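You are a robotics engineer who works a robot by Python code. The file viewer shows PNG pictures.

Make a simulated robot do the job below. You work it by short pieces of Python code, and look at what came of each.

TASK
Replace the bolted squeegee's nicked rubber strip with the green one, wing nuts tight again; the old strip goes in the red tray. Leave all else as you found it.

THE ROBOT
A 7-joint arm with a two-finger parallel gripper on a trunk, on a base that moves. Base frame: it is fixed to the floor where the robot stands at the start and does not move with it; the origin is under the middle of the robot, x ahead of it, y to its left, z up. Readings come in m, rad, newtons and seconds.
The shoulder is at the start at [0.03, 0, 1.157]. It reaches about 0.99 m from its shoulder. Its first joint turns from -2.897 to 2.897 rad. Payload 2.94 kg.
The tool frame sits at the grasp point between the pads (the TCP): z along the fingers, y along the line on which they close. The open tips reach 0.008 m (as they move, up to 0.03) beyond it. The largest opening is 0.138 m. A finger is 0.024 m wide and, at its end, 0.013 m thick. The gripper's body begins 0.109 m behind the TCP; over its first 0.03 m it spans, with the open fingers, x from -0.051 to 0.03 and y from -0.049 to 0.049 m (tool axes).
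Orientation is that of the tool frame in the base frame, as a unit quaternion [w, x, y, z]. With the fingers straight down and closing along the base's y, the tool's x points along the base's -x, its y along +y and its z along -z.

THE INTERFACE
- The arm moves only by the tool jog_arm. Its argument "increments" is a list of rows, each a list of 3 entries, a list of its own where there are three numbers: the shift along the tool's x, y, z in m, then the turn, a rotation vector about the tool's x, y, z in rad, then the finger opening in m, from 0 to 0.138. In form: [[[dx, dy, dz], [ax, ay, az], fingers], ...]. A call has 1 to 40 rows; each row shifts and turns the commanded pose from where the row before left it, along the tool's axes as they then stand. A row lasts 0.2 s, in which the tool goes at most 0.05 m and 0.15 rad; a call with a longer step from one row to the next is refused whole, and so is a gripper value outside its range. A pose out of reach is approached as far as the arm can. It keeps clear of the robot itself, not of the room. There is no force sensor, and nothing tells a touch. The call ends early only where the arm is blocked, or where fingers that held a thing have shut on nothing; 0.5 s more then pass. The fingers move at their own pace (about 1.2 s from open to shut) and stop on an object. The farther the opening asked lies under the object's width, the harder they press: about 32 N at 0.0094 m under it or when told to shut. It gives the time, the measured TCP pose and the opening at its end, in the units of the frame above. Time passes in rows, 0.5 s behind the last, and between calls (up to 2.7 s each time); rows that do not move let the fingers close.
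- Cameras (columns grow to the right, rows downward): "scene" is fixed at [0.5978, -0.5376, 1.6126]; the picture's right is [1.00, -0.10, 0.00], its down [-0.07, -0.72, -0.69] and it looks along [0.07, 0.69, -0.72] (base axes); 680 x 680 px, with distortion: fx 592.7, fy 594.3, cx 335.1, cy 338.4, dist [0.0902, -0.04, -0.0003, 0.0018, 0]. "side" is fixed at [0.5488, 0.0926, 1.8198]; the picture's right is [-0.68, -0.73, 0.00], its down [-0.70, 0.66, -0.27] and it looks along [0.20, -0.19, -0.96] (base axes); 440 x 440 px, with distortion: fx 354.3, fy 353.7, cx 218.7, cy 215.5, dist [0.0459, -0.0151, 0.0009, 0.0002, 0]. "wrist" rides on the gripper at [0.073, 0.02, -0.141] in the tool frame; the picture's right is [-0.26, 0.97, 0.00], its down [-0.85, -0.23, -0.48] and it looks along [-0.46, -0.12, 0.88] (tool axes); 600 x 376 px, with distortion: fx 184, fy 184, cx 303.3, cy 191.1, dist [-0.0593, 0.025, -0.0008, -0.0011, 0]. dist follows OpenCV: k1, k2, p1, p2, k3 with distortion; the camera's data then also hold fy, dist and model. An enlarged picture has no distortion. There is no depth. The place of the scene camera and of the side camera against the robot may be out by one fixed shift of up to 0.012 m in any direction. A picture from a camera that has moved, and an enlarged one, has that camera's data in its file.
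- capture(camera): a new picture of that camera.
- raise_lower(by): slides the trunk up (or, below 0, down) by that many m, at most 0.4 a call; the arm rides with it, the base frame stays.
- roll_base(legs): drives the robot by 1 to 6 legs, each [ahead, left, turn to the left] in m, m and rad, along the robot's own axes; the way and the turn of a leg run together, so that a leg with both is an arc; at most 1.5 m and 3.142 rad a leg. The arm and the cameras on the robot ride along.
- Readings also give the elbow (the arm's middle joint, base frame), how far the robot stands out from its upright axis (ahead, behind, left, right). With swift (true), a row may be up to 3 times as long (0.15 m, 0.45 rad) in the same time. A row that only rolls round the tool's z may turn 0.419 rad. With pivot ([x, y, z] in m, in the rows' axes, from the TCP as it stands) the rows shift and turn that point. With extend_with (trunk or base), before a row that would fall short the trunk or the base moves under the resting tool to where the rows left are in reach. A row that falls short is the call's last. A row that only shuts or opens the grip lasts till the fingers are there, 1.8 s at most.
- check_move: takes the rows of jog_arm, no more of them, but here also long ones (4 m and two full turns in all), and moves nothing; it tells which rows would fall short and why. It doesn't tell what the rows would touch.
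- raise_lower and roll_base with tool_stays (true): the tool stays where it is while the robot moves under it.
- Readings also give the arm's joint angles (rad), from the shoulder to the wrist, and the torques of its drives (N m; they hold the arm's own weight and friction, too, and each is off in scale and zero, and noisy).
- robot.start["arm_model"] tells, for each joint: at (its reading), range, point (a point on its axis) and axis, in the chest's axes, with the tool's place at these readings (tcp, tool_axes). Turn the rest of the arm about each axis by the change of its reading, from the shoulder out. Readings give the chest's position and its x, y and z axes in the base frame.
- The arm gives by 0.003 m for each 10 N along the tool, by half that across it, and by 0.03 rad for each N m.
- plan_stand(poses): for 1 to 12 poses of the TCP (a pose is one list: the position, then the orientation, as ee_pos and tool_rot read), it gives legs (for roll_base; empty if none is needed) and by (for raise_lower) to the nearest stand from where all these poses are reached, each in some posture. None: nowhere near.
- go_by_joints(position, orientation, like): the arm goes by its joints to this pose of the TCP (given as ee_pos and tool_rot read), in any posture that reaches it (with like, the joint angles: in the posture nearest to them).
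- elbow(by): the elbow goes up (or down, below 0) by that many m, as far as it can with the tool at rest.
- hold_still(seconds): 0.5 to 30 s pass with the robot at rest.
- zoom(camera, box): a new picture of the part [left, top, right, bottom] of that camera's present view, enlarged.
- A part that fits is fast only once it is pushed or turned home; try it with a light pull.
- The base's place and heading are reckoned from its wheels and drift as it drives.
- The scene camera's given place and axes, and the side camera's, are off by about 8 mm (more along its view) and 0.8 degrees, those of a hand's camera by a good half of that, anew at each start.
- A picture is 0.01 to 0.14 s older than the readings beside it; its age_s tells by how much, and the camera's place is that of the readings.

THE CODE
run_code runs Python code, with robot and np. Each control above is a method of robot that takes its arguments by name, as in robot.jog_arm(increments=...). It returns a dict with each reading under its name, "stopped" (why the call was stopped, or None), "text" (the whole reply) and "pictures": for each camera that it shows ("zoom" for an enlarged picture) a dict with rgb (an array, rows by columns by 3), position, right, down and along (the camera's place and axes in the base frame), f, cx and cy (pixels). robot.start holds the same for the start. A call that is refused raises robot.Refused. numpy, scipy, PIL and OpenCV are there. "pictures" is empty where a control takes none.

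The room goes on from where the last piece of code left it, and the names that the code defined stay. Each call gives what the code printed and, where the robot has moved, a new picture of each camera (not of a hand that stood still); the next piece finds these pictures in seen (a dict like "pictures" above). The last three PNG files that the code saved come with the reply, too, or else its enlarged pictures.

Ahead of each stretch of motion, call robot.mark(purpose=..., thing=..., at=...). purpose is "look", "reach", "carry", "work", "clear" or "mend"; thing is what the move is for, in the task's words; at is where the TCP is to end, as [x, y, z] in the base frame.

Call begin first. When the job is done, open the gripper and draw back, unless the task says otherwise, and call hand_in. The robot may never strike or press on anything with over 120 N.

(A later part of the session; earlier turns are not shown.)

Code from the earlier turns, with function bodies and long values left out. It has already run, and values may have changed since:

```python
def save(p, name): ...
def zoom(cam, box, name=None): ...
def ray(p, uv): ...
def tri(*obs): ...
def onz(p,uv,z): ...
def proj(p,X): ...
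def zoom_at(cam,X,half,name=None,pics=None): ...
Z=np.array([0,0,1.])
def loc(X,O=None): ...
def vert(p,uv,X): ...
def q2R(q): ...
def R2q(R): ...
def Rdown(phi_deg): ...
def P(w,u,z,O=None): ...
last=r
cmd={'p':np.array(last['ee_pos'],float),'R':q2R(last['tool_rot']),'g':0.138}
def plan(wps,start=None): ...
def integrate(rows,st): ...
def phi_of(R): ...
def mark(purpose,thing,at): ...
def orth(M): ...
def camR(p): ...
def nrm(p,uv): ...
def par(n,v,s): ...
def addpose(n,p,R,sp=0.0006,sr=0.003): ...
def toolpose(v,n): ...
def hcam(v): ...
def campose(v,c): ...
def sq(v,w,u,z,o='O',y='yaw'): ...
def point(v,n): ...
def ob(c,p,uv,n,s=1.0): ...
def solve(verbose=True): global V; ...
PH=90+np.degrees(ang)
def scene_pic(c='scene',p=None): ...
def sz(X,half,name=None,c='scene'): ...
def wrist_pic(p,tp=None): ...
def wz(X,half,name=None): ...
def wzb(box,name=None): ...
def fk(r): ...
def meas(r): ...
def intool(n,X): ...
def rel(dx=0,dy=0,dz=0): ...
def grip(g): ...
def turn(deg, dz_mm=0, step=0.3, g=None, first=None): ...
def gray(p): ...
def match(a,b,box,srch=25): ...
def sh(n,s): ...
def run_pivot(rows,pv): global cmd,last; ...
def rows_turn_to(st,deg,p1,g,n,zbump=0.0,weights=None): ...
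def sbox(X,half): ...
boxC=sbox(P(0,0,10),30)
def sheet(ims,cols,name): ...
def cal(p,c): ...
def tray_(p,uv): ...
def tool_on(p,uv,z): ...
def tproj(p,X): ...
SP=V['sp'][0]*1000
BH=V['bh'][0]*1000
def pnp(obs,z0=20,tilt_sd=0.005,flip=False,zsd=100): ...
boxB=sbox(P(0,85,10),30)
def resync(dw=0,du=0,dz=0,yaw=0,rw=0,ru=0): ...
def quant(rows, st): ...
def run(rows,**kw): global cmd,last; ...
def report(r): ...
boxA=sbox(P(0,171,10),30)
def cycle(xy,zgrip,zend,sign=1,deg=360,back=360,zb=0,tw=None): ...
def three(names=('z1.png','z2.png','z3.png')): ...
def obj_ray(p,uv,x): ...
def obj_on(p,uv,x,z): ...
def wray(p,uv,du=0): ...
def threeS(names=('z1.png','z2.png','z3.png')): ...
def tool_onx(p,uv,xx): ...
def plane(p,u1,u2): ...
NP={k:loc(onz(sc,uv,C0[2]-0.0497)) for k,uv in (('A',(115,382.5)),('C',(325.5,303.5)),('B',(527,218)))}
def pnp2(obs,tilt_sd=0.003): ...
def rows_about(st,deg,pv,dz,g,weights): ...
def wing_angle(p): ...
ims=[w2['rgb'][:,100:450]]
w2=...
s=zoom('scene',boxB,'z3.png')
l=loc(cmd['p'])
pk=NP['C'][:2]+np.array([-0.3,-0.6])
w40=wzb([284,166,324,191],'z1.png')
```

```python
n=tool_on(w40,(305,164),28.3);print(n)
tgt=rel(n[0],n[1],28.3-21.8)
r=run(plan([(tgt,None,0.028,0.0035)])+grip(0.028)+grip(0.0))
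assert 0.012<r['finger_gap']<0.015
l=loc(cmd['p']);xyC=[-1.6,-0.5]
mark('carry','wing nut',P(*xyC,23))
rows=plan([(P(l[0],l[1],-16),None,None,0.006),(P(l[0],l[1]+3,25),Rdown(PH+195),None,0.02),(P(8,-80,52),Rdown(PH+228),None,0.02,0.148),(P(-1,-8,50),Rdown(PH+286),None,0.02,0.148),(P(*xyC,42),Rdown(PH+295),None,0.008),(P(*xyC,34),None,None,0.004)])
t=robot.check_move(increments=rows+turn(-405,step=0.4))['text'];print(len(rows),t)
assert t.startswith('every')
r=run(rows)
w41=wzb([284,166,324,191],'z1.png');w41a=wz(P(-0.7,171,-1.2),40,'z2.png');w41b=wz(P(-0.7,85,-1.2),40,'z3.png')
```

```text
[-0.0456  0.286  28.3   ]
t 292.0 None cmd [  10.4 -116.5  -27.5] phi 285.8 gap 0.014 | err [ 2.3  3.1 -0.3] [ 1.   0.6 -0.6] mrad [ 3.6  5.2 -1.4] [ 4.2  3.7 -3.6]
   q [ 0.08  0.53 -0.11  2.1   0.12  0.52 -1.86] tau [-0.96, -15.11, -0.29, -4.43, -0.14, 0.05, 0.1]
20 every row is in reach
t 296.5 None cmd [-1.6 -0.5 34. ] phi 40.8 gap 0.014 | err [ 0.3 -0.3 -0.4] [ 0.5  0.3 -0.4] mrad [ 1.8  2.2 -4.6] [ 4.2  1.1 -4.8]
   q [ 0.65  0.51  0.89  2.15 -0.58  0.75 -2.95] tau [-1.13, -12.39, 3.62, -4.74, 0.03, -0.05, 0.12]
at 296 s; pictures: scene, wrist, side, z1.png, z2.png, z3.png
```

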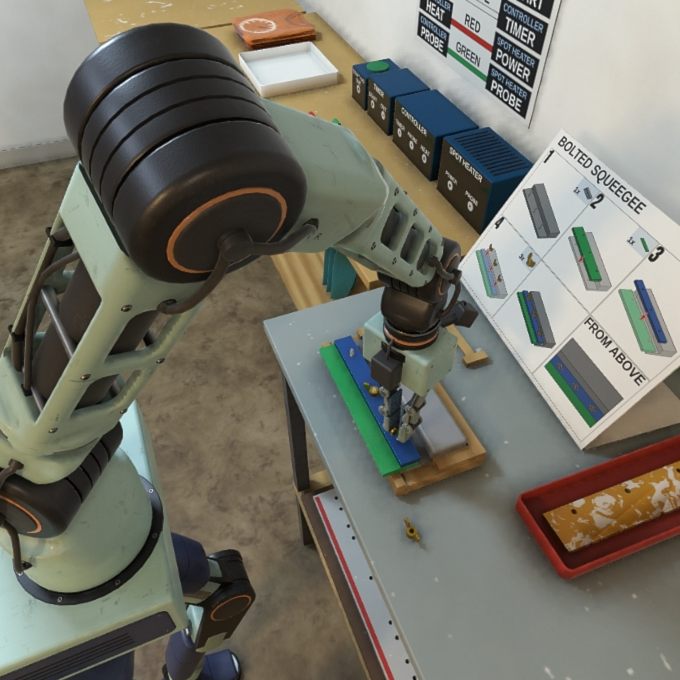

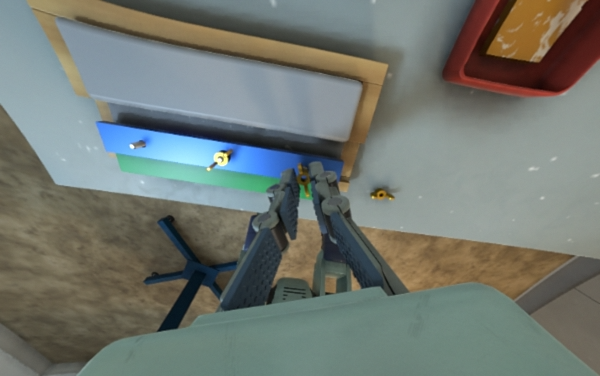

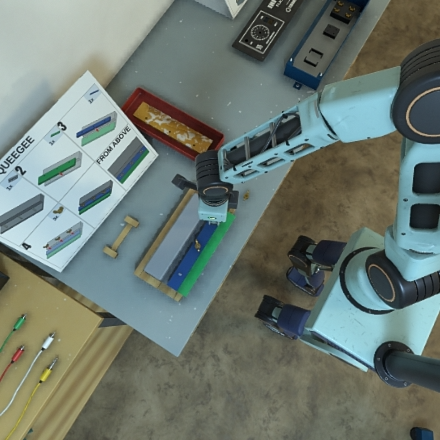

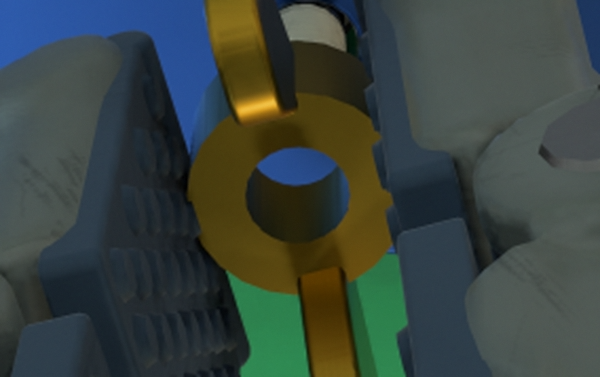

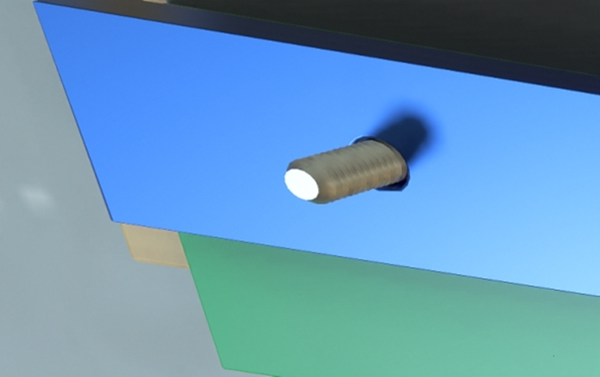

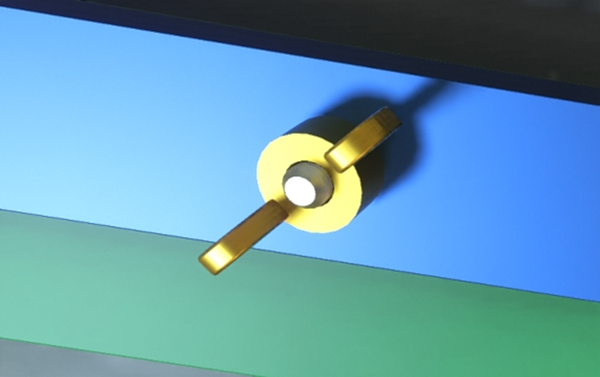

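```python
x=pnp2([(w41a,(302,184),(0,2*SP,0)),(w41b,(300,191),(0,SP,0))]);print(tproj(w41,x[:3]+[0,0,BH]))
x=pnp2([(w41a,(302,184),(0,2*SP,0)),(w41b,(300,191),(0,SP,0)),(w41,(309,42),(0,0,-BH))])
n=tool_on(w41,(298,195),21.8);d=x[:3]-n;print(n,d)
assert np.hypot(d[0],d[1])<2.5
p1=rel(d[0]*0.85,d[1]*0.85,0.8)
r=run(plan([(p1,None,None,0.001),(p1-Z*(d[2]-0.8-3.0)/1000,None,None,0.0016)]))
w42=wzb([284,166,324,191],'z1.png');s42=zoom('scene',boxC)
```

```text
pnp t [ 0.95  0.18 35.26] rot mrad [0.  0.  2.6] res [0. 0. 0. 0.]
[298.7389  44.8386]
pnp t [ 1.43  1.01 34.02] rot mrad [-3.  -1.1 -0.7] res [-0.5  0.4  1.1 -0.6 -0.3  0.1]
[ 0.7083 -0.0027 21.8   ] [ 0.7199  1.0143 12.2159]
t 298.4 None cmd [-0.7 -1.  24.8] phi 40.8 gap 0.014 | err [ 0.6  0.5 -0.7] [ 1.   0.5 -0.2] mrad [ 1.8  2.2 -4.6] [ 3.9  1.  -4.6]
   q [ 0.71  0.58  0.98  2.15 -0.7   0.77 -2.85] tau [-0.82, -12.04, 3.87, -4.66, -0.14, -0.06, 0.17]
at 298 s; pictures: scene, wrist, side, z1.png
```

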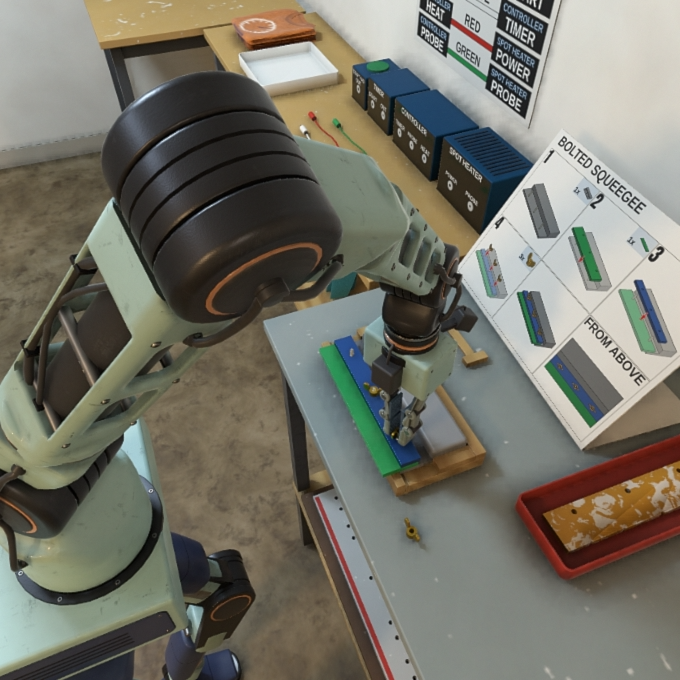

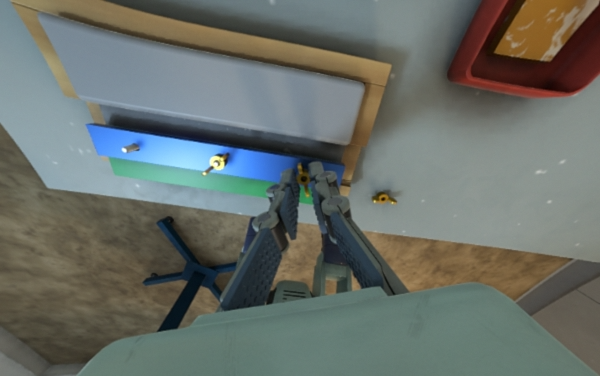

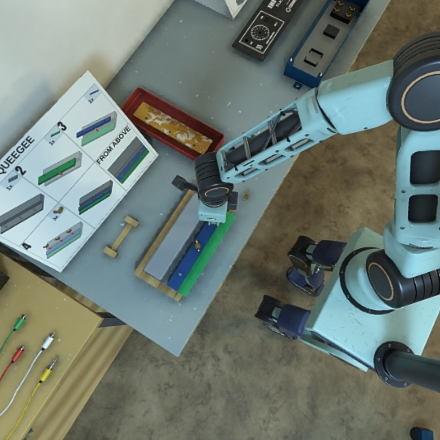

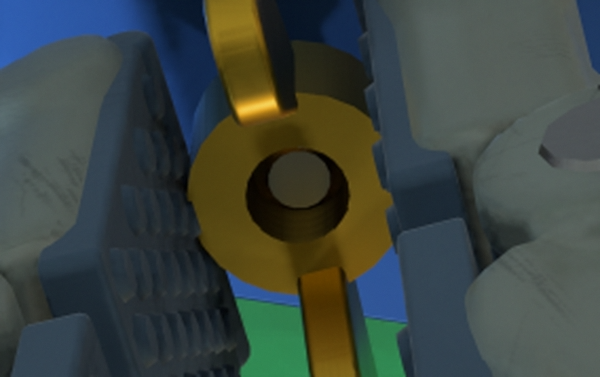

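```python
for dg in (-410,-420,-430,-440): print(dg,robot.check_move(increments=turn(dg,step=0.3))['text'][:60])
mark('work','wing nut',P(-0.5,-0.7,17.8))
rows=plan([(rel(-0.1,0,3.1),None,0.0,0.0011)]);st=integrate(rows,cmd)
rows+=rows_about(st,-385,(0.6,0),-1.2,0.0,[.3,.5,.7]+[1]*16+[.8,.5])
r=run(rows)
w=wzb([284,166,324,191],'z1.png');s=zoom('scene',boxC,'z3.png');logC2=[(2.9,s,w)]
```

```text
-410 every row is in reach
-420 every row is in reach
-430 every row is in reach
-440 would fall short: row 26 (row 26: joint 7 at its end (1 is a
t 303.6 None cmd [-0.9 -0.8 20.5] phi 15.7 gap 0.014 | err [ 0.7 -0.1  0.6] [ 0.8 -0.   0.4] mrad [-2.5 -3.7 -5.8] [-3.1 -2.9 -5.3]
   q [-0.65  0.45 -0.63  2.15  0.43  0.66  2.87] tau [-1.01, -11.41, -2.21, -4.87, -0.07, -0.21, 0.22]
at 304 s; pictures: scene, wrist, side, z1.png, z3.png
```

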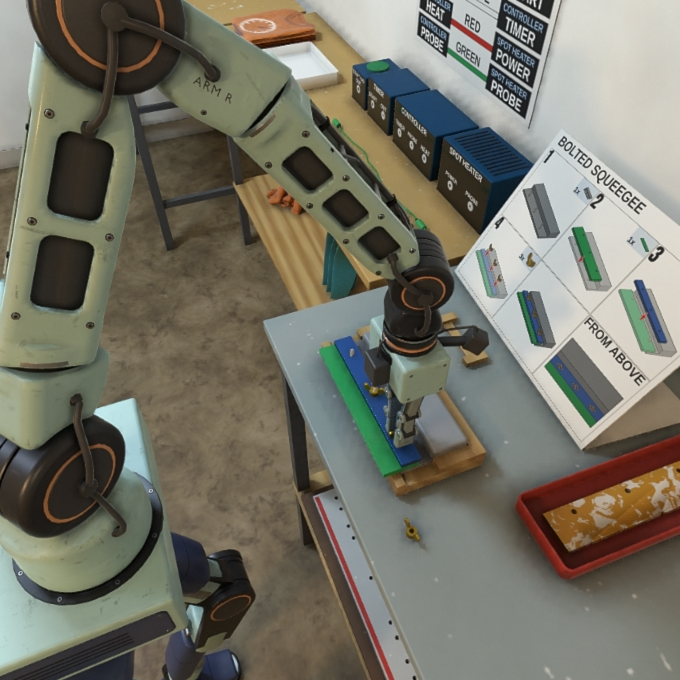

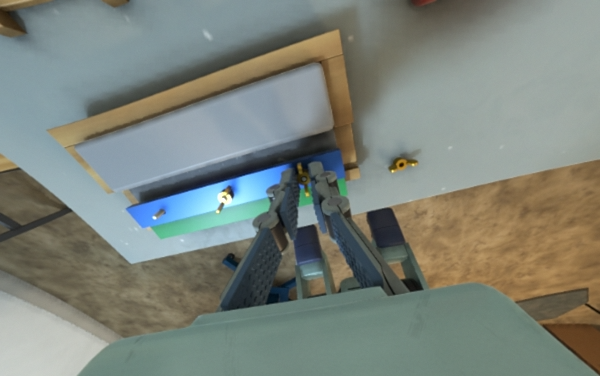

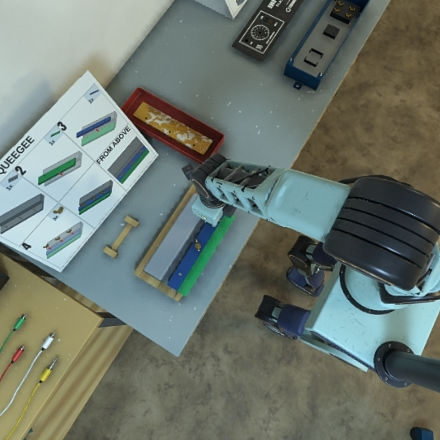

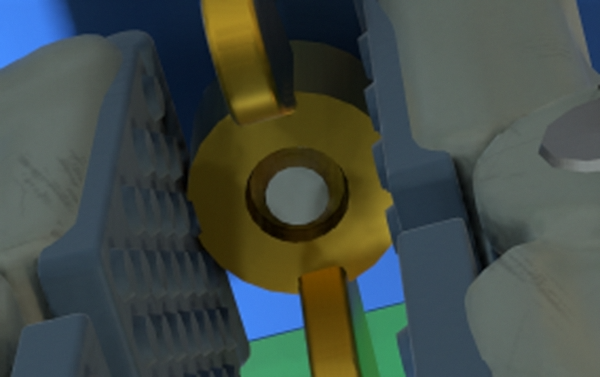

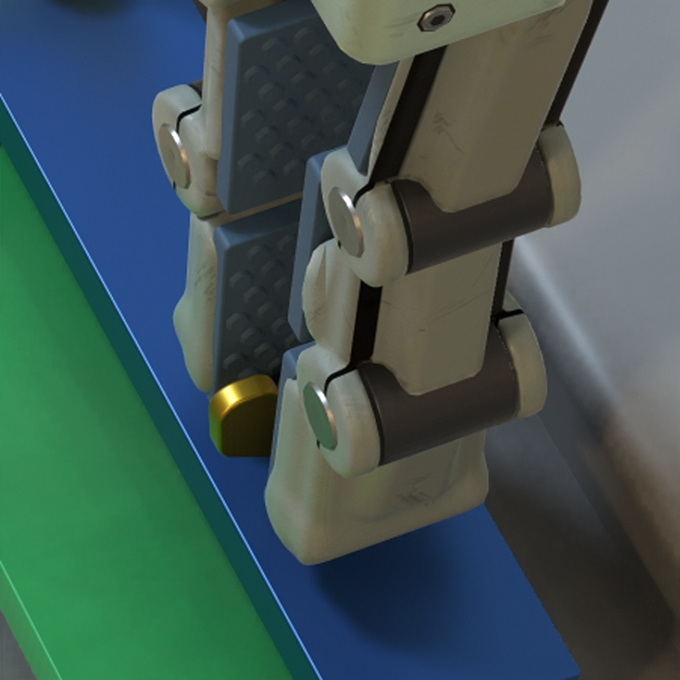

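```python
xyC=[-0.5,-0.7];h=2.85;prev=s;wb=np.array([201,367,271,463])
for k in range(2):
    r=run(cycle(xyC,18.0+h,18.0+h-1.3,sign=-1));h-=1.1
    s=zoom('scene',boxC,'z3.png');w=wzb([284,166,324,191]);logC2.append((h,s,w))
    a=match(prev,s,(520,590,670,672));b=match(prev,s,tuple(wb));rise=-(b[1]-a[1])/4.58
    print('h',h,'body',a,'wing',b,'rise %.2f'%rise,wing_angle(w))
    wb=wb+np.round([b[0],b[1],b[0],b[1]]).astype(int);prev=s
    if r['stopped'] or r['joint torques'][6]>0.4 or abs(r['finger_gap']-0.014)>0.0012: break
sheet([x[2]['rgb'][:,100:450] for x in logC2],3,'z1.png')
```

```text
t 312.9 None cmd [-0.5 -0.7 19.6] phi 15.7 gap 0.014 | err [ 0.8 -0.7  0.2] [ 2.2 -0.2  1. ] mrad [ 1.7 -2.3  0.1] [ 4.4 -3.8 -1.1]
   q [-0.65  0.46 -0.64  2.15  0.45  0.66  2.84] tau [-0.64, -13.03, -2.19, -4.89, 0.04, 0.02, 0.08]
h 1.75 body [-0.08  0.13  0.99] wing [0.34 4.48 0.98] rise -0.95 0.10601587163405445
t 321.9 None cmd [-0.5 -0.7 18.5] phi 15.7 gap 0.014 | err [1.1 0.2 0.5] [ 1.2 -0.8  0.8] mrad [ 5.4 -4.8 -7.8] [ 3.7 -3.6 -6.9]
   q [-0.67  0.46 -0.66  2.15  0.47  0.66  2.83] tau [-1.13, -11.53, -1.83, -4.2, 0.02, 0.02, 0.2]
h 0.6499999999999999 body [-0.29  0.06  0.99] wing [0.71 5.12 0.98] rise -1.10 -0.6864185844185257
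at 322 s; pictures: scene, wrist, side, z3.png, z1.png
```

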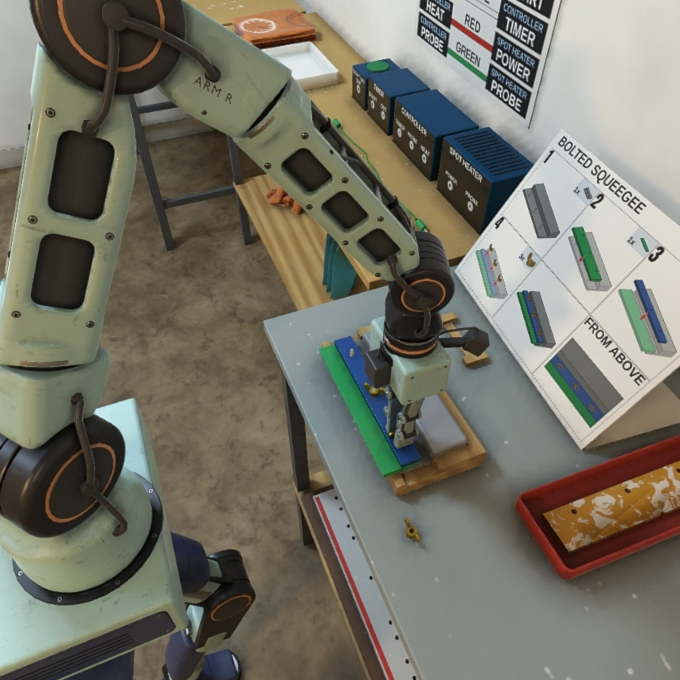

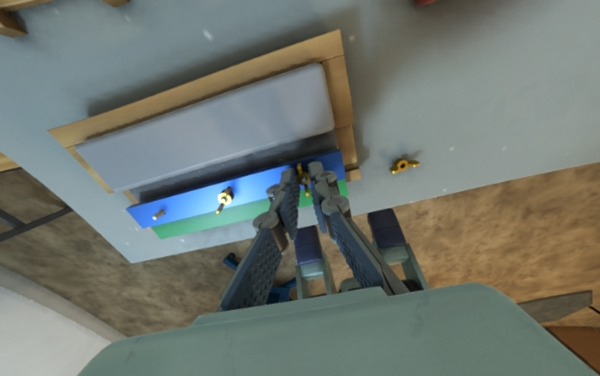

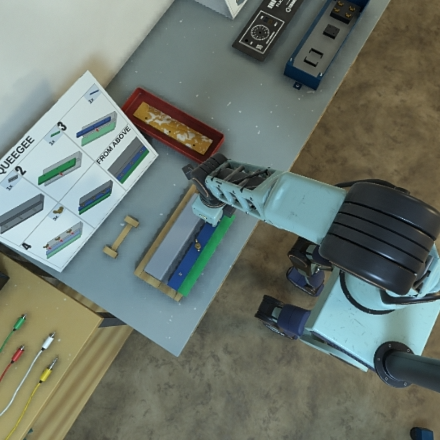

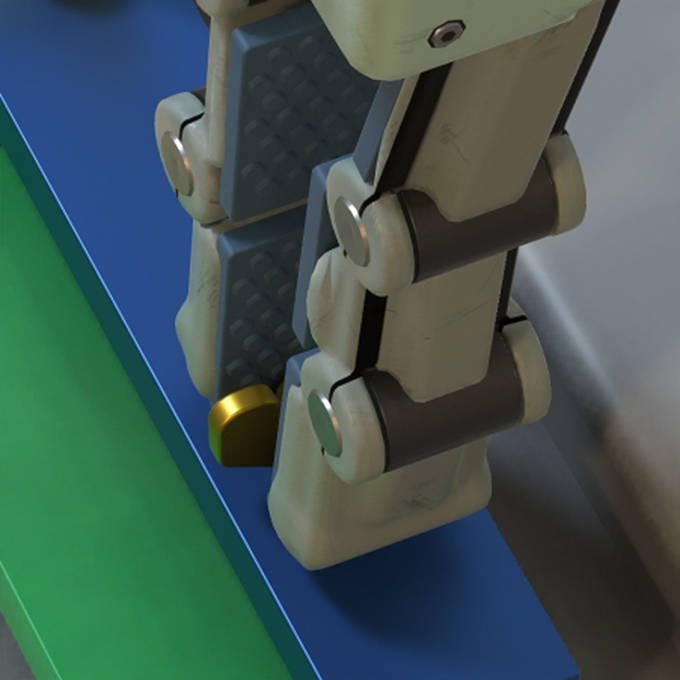

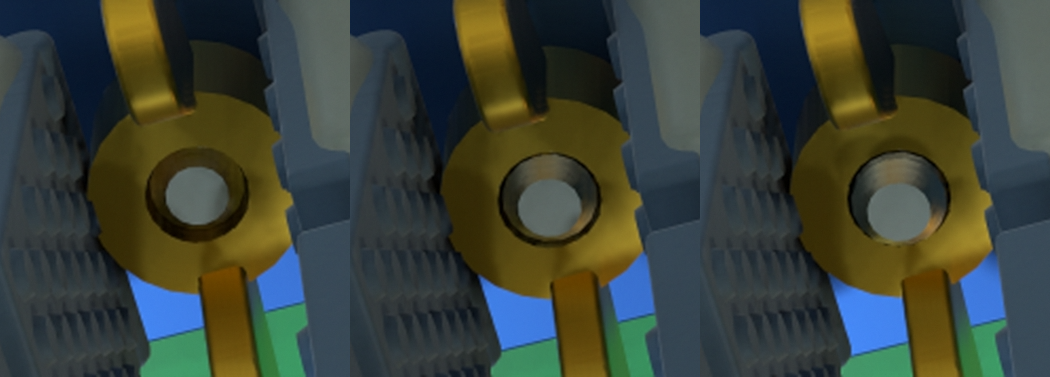

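```python
r=run(cycle(xyC,18.8,17.7,sign=-1,deg=350,zb=1,tw=[.5,.8]+[1]*14+[.8,.6,.4,.3]))
ims=[wzb([284,166,324,191])['rgb'][:,100:450]]
def tighten(maxsteps=8):
    for k in range(maxsteps):
        tq=last['joint torques'][6]
        if last['stopped'] or tq>0.68 or last['finger_gap']>0.0145: return True
        dg=18 if tq<0.33 else (10 if tq<0.5 else 6)
        if not robot.check_move(increments=turn(-dg,0,step=0.07))['text'].startswith('every'): print('end of range');return False
        run(turn(-dg,0,step=0.07));ims.append(wzb([284,166,324,191])['rgb'][:,100:450])
    return False
print(tighten());sheet(ims,3,'z1.png');s=zoom('scene',boxC,'z3.png')
```

```text
t 331.5 None cmd [-0.5 -0.7 17.7] phi 25.8 gap 0.014 | err [1.9 0.4 0.8] [2.1 0.3 0.7] mrad [ 7.9 -2.4  2.1] [ 5.6 -4.2  3.8]
   q [-0.64  0.46 -0.62  2.15  0.44  0.65  2.66] tau [-1.48, -12.03, -2.13, -5.21, 0.08, -0.01, 0.24]
t 332.8 None cmd [-0.5 -0.7 17.7] phi 7.8 gap 0.0131 | err [ 0.9  0.1 -0.5] [2.  0.1 0.5] mrad [ 5.  -5.1  2.5] [ 5.6 -6.3  3.4]
   q [-0.73  0.49 -0.73  2.15  0.54  0.68  2.9 ] tau [-1.25, -12.06, -2.49, -4.88, 0.26, 0.12, 0.21]
t 334.2 None cmd [-0.5 -0.7 17.7] phi 349.8 gap 0.0131 | err [ 0.4  0.3 -0.5] [1.  0.5 0.1] mrad [ 3.  -3.3  6.1] [ 3.1 -3.8  7.3]
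   q [-0.94  0.62 -1.    2.15  0.78  0.78  3.01] tau [-0.69, -11.82, -4.84, -4.91, 0.31, -0.07, 0.44]
t 335.2 None cmd [-0.5 -0.7 17.7] phi 339.8 gap 0.0134 | err [ 0.6  0.5 -0.5] [ 0.3 -0.7 -0.1] mrad [ 0.9 -2.7  9.6] [-0.5 -0.4 10.6]
   q [-1.08  0.82 -1.24  2.15  1.    0.96  3.  ] tau [-0.54, -12.63, -6.96, -5.16, 0.45, -0.31, 0.59]
t 336.0 None cmd [-0.5 -0.7 17.7] phi 333.7 gap 0.0134 | err [ 0.6  0.5 -0.4] [0.9 0.3 0.2] mrad [ 1.8 -1.  15. ] [ 2.  -1.2 15.9]
   q [-1.14  0.99 -1.38  2.15  1.15  1.12  3.  ] tau [0.08, -13.66, -8.69, -3.79, 0.95, -0.61, 0.59]
t 337.0 None cmd [-0.5 -0.7 17.7] phi 327.7 gap 0.0134 | err [ 0.7  0.2 -0.4] [-0.1  0.4 -0.3] mrad [ 1.1  1.7 14.8] [ 0.9 -0.5 14.1]
   q [-1.18  1.32 -1.58  2.15  1.35  1.44  3.  ] tau [-0.6, -13.49, -9.76, -2.56, 0.83, -0.56, 0.61]
t 337.7 None cmd [-0.5 -0.7 17.7] phi 321.7 gap 0.0138 | err [ 0.7  0.2 -0.4] [0.6 0.8 0.9] mrad [ 4.4 -0.6 75.5] [ 5.1 -0.6 77.6]
   q [-1.13  1.72 -1.8   2.15  1.57  1.85  2.99] tau [-0.12, -14.68, -8.97, -0.48, 0.52, -0.12, 0.65]
end of range
False
at 338 s; pictures: scene, wrist, side, z1.png, z3.png
```

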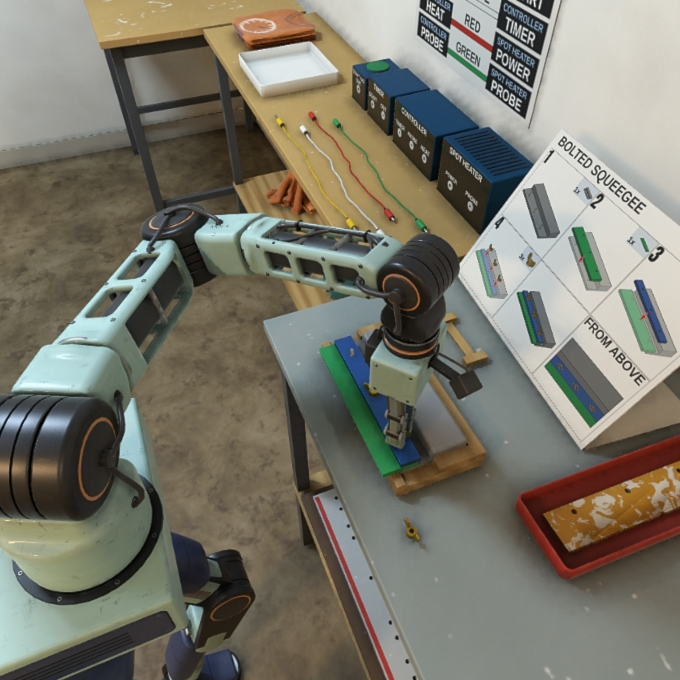

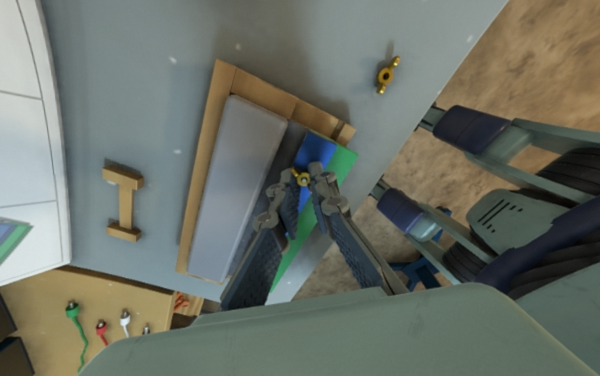

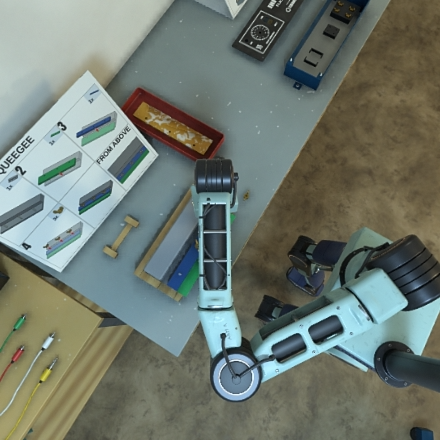

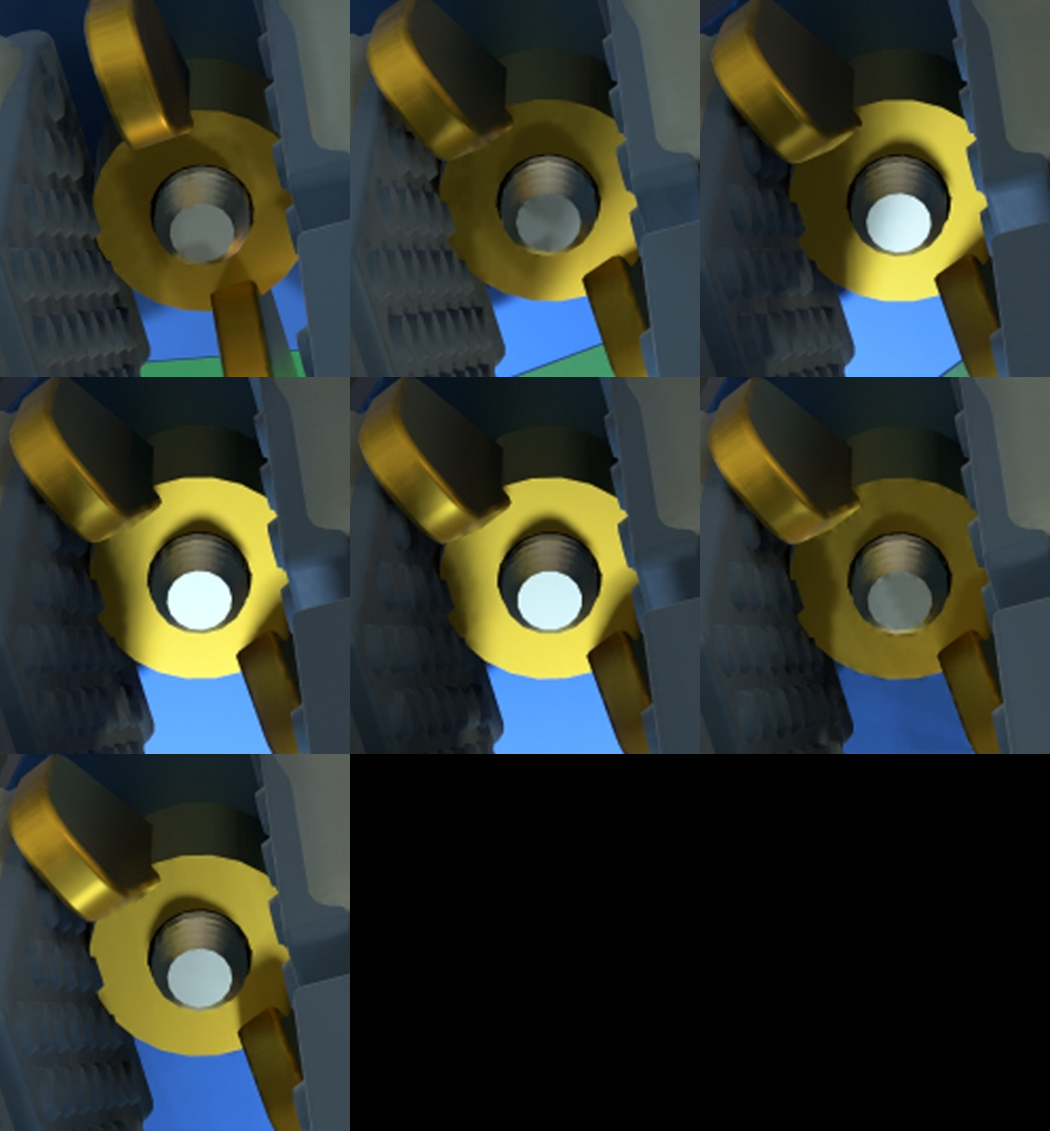

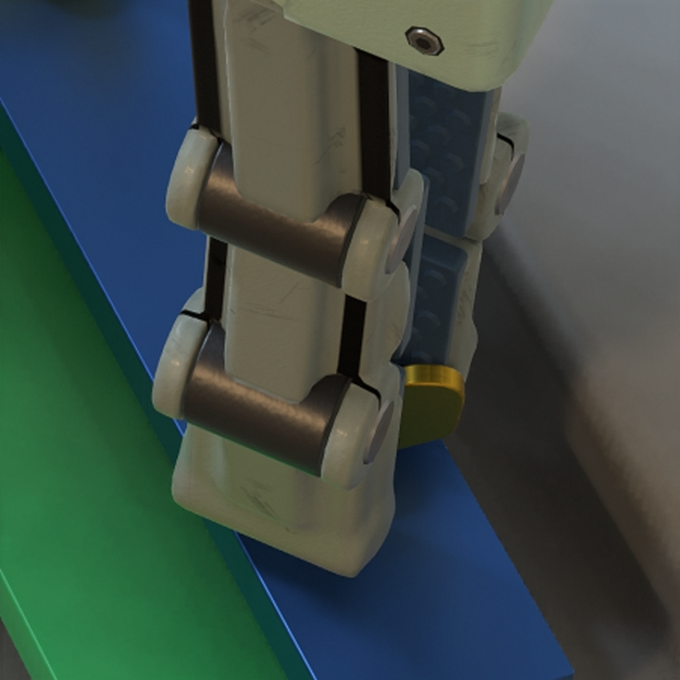

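```python
print(last['elbow'],last['text'])
l=loc(cmd['p'])
mark('clear','wing nut',P(-5,-20,62))
r=run(grip(0.028)+plan([(P(l[0],l[1],26),Rdown(-30),0.028,0.005),(P(l[0],l[1],46),Rdown(-15),0.028,0.012),(P(-5,-20,62),Rdown(25),0.028,0.012,0.148)]))
print(last['elbow'])
```

```text
[0.468, 0.1196, 1.1163] time: 337.7
ee_pos: [0.7395, -0.0826, 0.9366]
tool_rot: [-0.002, 0.956, -0.292, -0.001]
finger_gap: 0.0138
joint angles: [-1.127, 1.716, -1.803, 2.154, 1.569, 1.848, 2.991]
joint torques: [-0.12, -14.68, -8.97, -0.48, 0.52, -0.12, 0.65]
elbow: [0.468, 0.1196, 1.1163]
joints allow a turn about the tool's z of: [0.0, -5.934]
trunk travel left (down, up): [-0.377, 0.076]
robot x, y, heading: [0.3457, -0.2363, 0.269]
stands out: [0.477, 0.283, 0.379, 0.283]
chest position: [0.3442, -0.2349, 1.1596]
chest axes: [[0.9642, 0.2653, 0.0001], [-0.2653, 0.9642, 0.0001], [-0.0001, -0.0001, 1.0]]
t 340.5 None cmd [ -5. -20.  62.] phi 25.0 gap 0.0276 | err [ 1.8  0.4 -0.2] [ 2.1 -0.1  1.5] mrad [ 4.1  1.8 60.6] [ 6.4  1.2 59.8]
   q [-1.13  1.39 -1.74  2.14  1.32  1.62  1.88] tau [-1.08, -12.64, -8.18, -2.06, -0.05, 0.01, 0.2]
[0.4686, 0.1155, 1.2285]
at 341 s; pictures: scene, wrist, side
```

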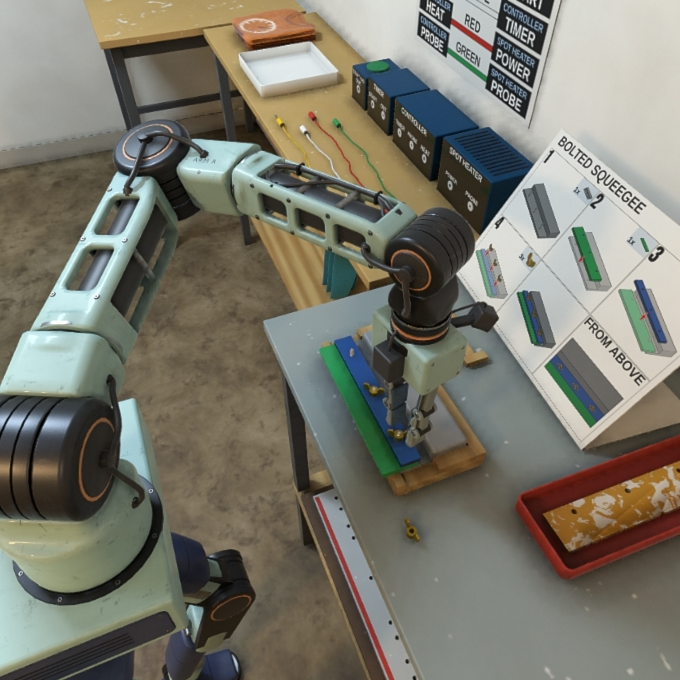

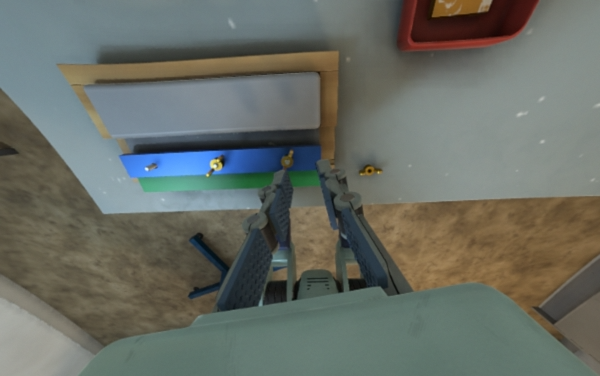

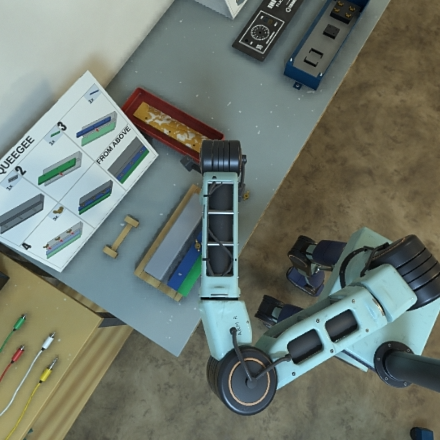

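```python
resync(1.3,0,0.5,62,4,1)
pk=NP['A'][:2]+np.array([-0.5,-0.6])
mark('reach','wing nut',P(*pk,-28))
def mk(sr): return plan([(P(-20,-65,66),Rdown(PH+50),0.028,0.03,sr),(P(-33,-108,48),Rdown(PH+155),0.028,0.03,sr),(P(*pk,10),Rdown(PH+180),0.028,0.015,sr)])
r=run(mk(0.148));print(last['elbow'])
assert not r['stopped'] and last['elbow'][2]>1.25
r=run(plan([(P(*pk,-21),None,0.028,0.01)]))
w50=wzb([284,166,324,191],'z1.png')
```

```text
t 347.4 None cmd [ -35.2 -115.7   10. ] phi 285.8 gap 0.0276 | err [ 0.1 -0.4  0.5] [-0.8 -0.2 -0.7] mrad [ 0.7 -0.  -4.2] [ 1.9  0.6 -2.3]
   q [-0.78  0.71 -1.18  2.25  0.95  0.83 -2.62] tau [-0.41, -10.71, -4.53, -3.56, 0.04, -0.05, 0.17]
[0.5219, -0.0331, 1.4214]
t 348.7 None cmd [ -35.2 -115.7  -21. ] phi 285.8 gap 0.0276 | err [ 0.9  0.4 -0.8] [ 0.4  0.2 -1. ] mrad [ 0.7 -0.  -5.8] [ 1.3  1.1 -6.8]
   q [-0.7   0.75 -1.07  2.26  1.03  0.77 -2.67] tau [-0.38, -12.14, -4.56, -3.35, -0.03, -0.06, 0.11]
at 349 s; pictures: scene, wrist, side, z1.png
```

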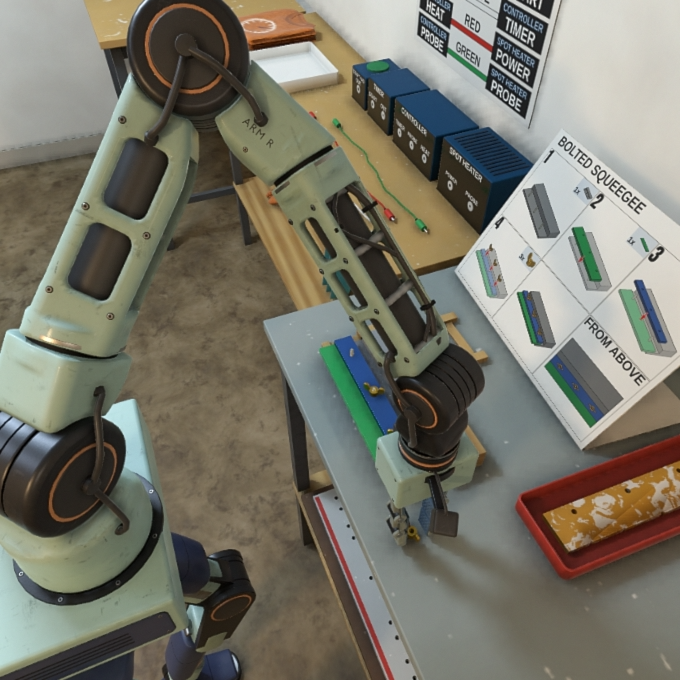

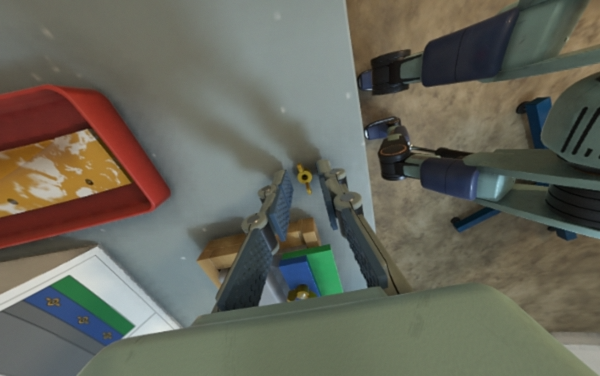

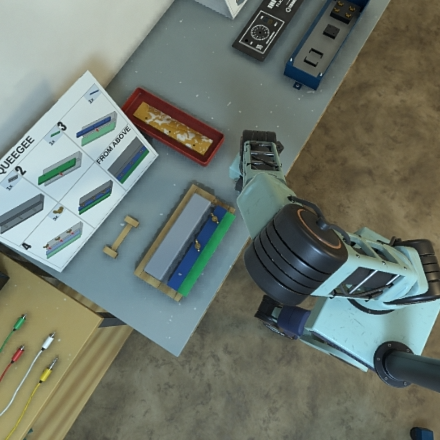

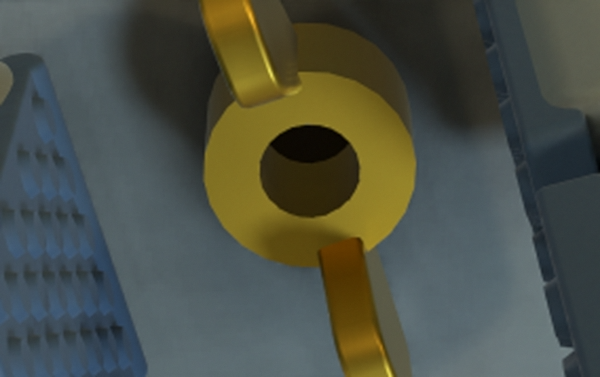

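```python
n=tool_on(w50,(310,171),28.2);print(n)
tgt=rel(n[0]+0.3,n[1],28.2-21.8)
r=run(plan([(tgt,None,0.028,0.0035)])+grip(0.028)+grip(0.0))
assert 0.012<r['finger_gap']<0.015
l=loc(cmd['p']);xyA=[-0.8,170.3]
mark('carry','wing nut',P(*xyA,23))
rows=plan([(P(l[0],l[1],-16),None,None,0.006),(P(l[0],l[1]+3,28),Rdown(PH+183),None,0.02),(P(-32,-80,58),Rdown(PH+195),None,0.025,0.148),(P(-2,158,56),Rdown(PH+270),None,0.026,0.148),(P(*xyA,42),Rdown(PH+280),None,0.008),(P(*xyA,34),None,None,0.004)])
t=robot.check_move(increments=rows+turn(-360,step=0.4))['text'];print(len(rows),t)
assert t.startswith('every')
r=run(rows)
w51=wzb([284,163,324,188],'z1.png');w51c=wz(P(-0.7,0,-1.2),40,'z2.png');w51b=wz(P(-0.7,85,-1.2),40,'z3.png')
```

```text
[-0.5774  0.4832 28.2   ]
t 350.4 None cmd [ -35.7 -115.4  -27.4] phi 285.8 gap 0.0141 | err [ 1.4  0.1 -1.1] [ 1.9 -0.6 -1.3] mrad [-2.1  0.4 -8.6] [-0.3 -1.  -6.9]
   q [-0.69  0.77 -1.05  2.26  1.06  0.76 -2.7 ] tau [-0.6, -11.86, -4.76, -3.48, -0.1, 0.05, 0.1]
22 every row is in reach
t 355.2 None cmd [ -0.8 170.3  34. ] phi 25.7 gap 0.0141 | err [ 0.5 -0.5 -2.7] [ 1.3 -0.3 -1.6] mrad [-2.4 -1.9 -3.6] [-0.9 -1.3 -3.7]
   q [-0.71  0.47 -0.26  1.97  0.17  0.72 -2.96] tau [-0.72, -15.37, -1.13, -5.51, -0.02, 0.08, 0.11]
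at 355 s; pictures: scene, wrist, side, z1.png, z2.png, z3.png
```

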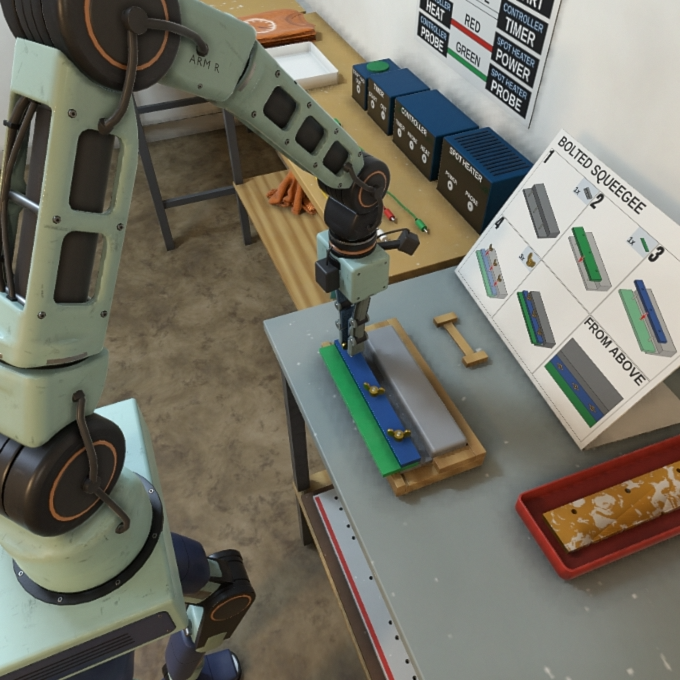

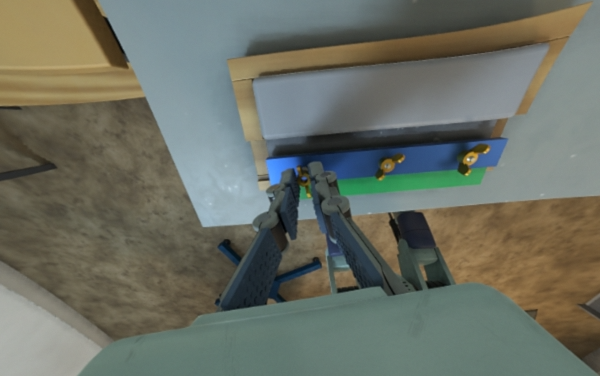

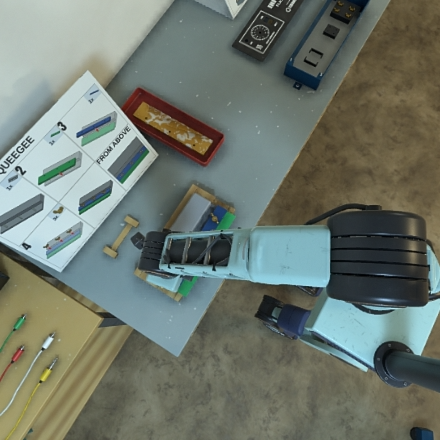

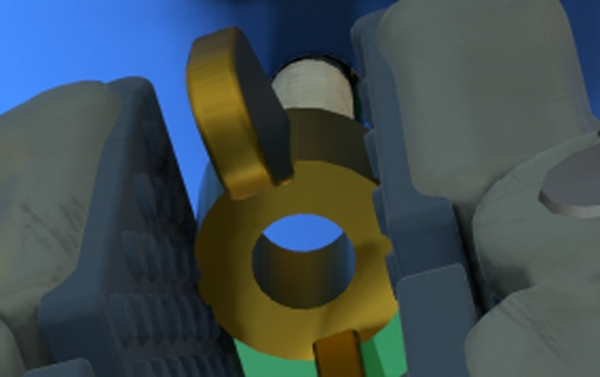

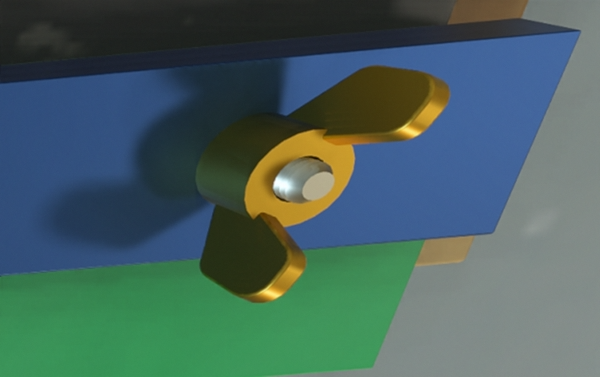

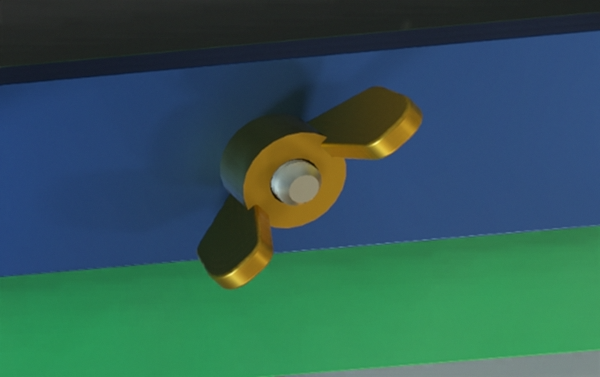

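```python
x=pnp2([(w51c,(318,186),(0,-2*SP,0)),(w51b,(304,188.5),(0,-SP,0)),(w51,(313,95),(0,0,-BH))])
n=tool_on(w51,(304,261),21.2);d=x[:3]-n;print(n,d)
assert np.hypot(d[0],d[1])<2.8
p1=rel(d[0]*0.85,d[1]*0.85,0.3)
r=run(plan([(p1,None,None,0.001),(p1-Z*(d[2]-0.3-3.2)/1000,None,None,0.0016)]))
w52=wzb([284,166,324,191],'z1.png')
```

```text
pnp t [ 0.68  1.16 34.29] rot mrad [-0.3  0.2  3.2] res [-0.   0.3  0.1 -0.5 -0.   0.1]
[-0.5102  0.0588 21.2   ] [ 1.1919  1.1031 13.0862]
t 357.1 None cmd [  0.3 169.6  24.1] phi 25.7 gap 0.0141 | err [ 1.7 -0.4 -0.8] [ 2.  -1.4 -1. ] mrad [-0.4 -2.  -3.6] [-0.9 -1.1 -7.6]
   q [-0.5   0.48 -0.    1.97  0.    0.7  -2.82] tau [-0.32, -15.8, -0.14, -5.07, -0.06, -0.08, 0.11]
at 357 s; pictures: scene, wrist, side, z1.png
```

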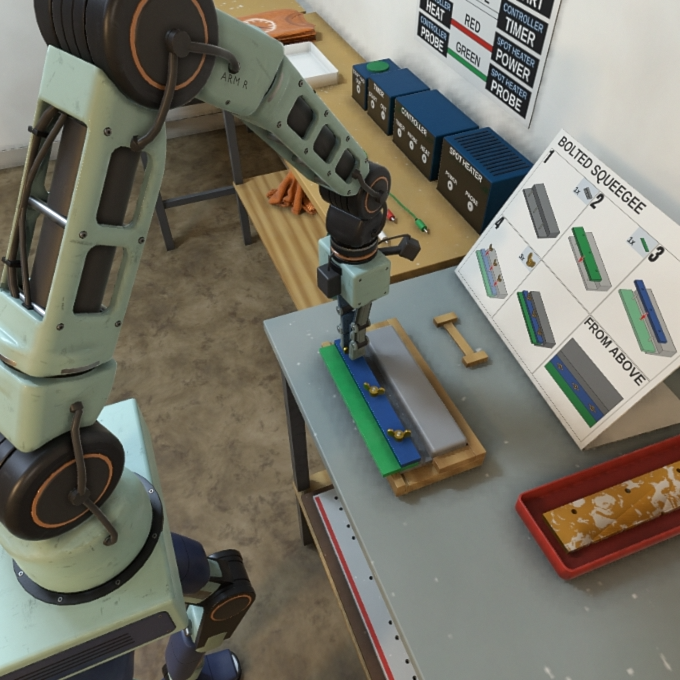

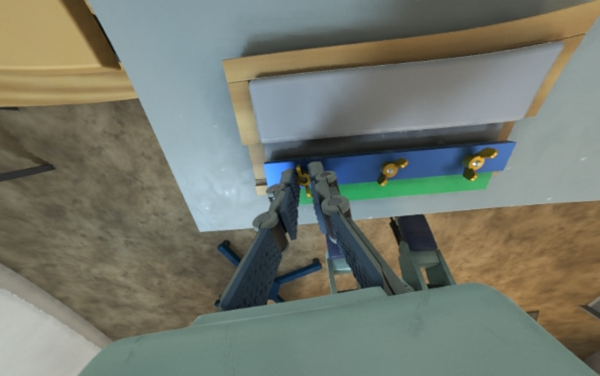

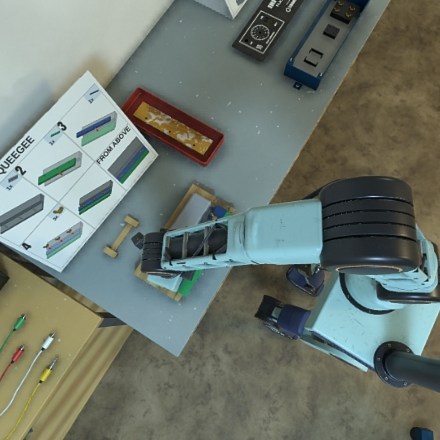

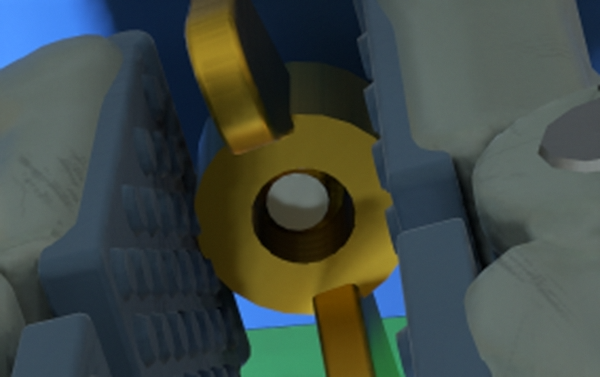

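```python
mark('work','wing nut',P(-0.7,169.9,17.8))
rows=plan([(rel(-0.3,-0.4,2.7),None,0.0,0.001)]);st=integrate(rows,cmd)
rows+=rows_about(st,-360,(-0.55,0),-1.1,0.0,[.3,.5,.7]+[1]*16+[.8,.5])
r=run(rows);print(last['elbow'])
w=wzb([284,166,324,191],'z1.png');s=zoom('scene',boxA,'z3.png');logA2=[(2.9,s,w)]
```

```text
t 362.3 None cmd [ -0.  169.9  20.3] phi 25.8 gap 0.0141 | err [2.5 0.4 0.5] [ 2.  -0.6  0.2] mrad [ 1.7 -0.1 -8.1] [ 1.4 -0.3 -7.3]
   q [-1.42  1.01 -1.31  1.97  1.11  1.15  2.6 ] tau [-1.56, -13.21, -7.08, -3.27, 0.02, 0.08, 0.15]
[0.3692, 0.083, 1.3436]
at 362 s; pictures: scene, wrist, side, z1.png, z3.png
```

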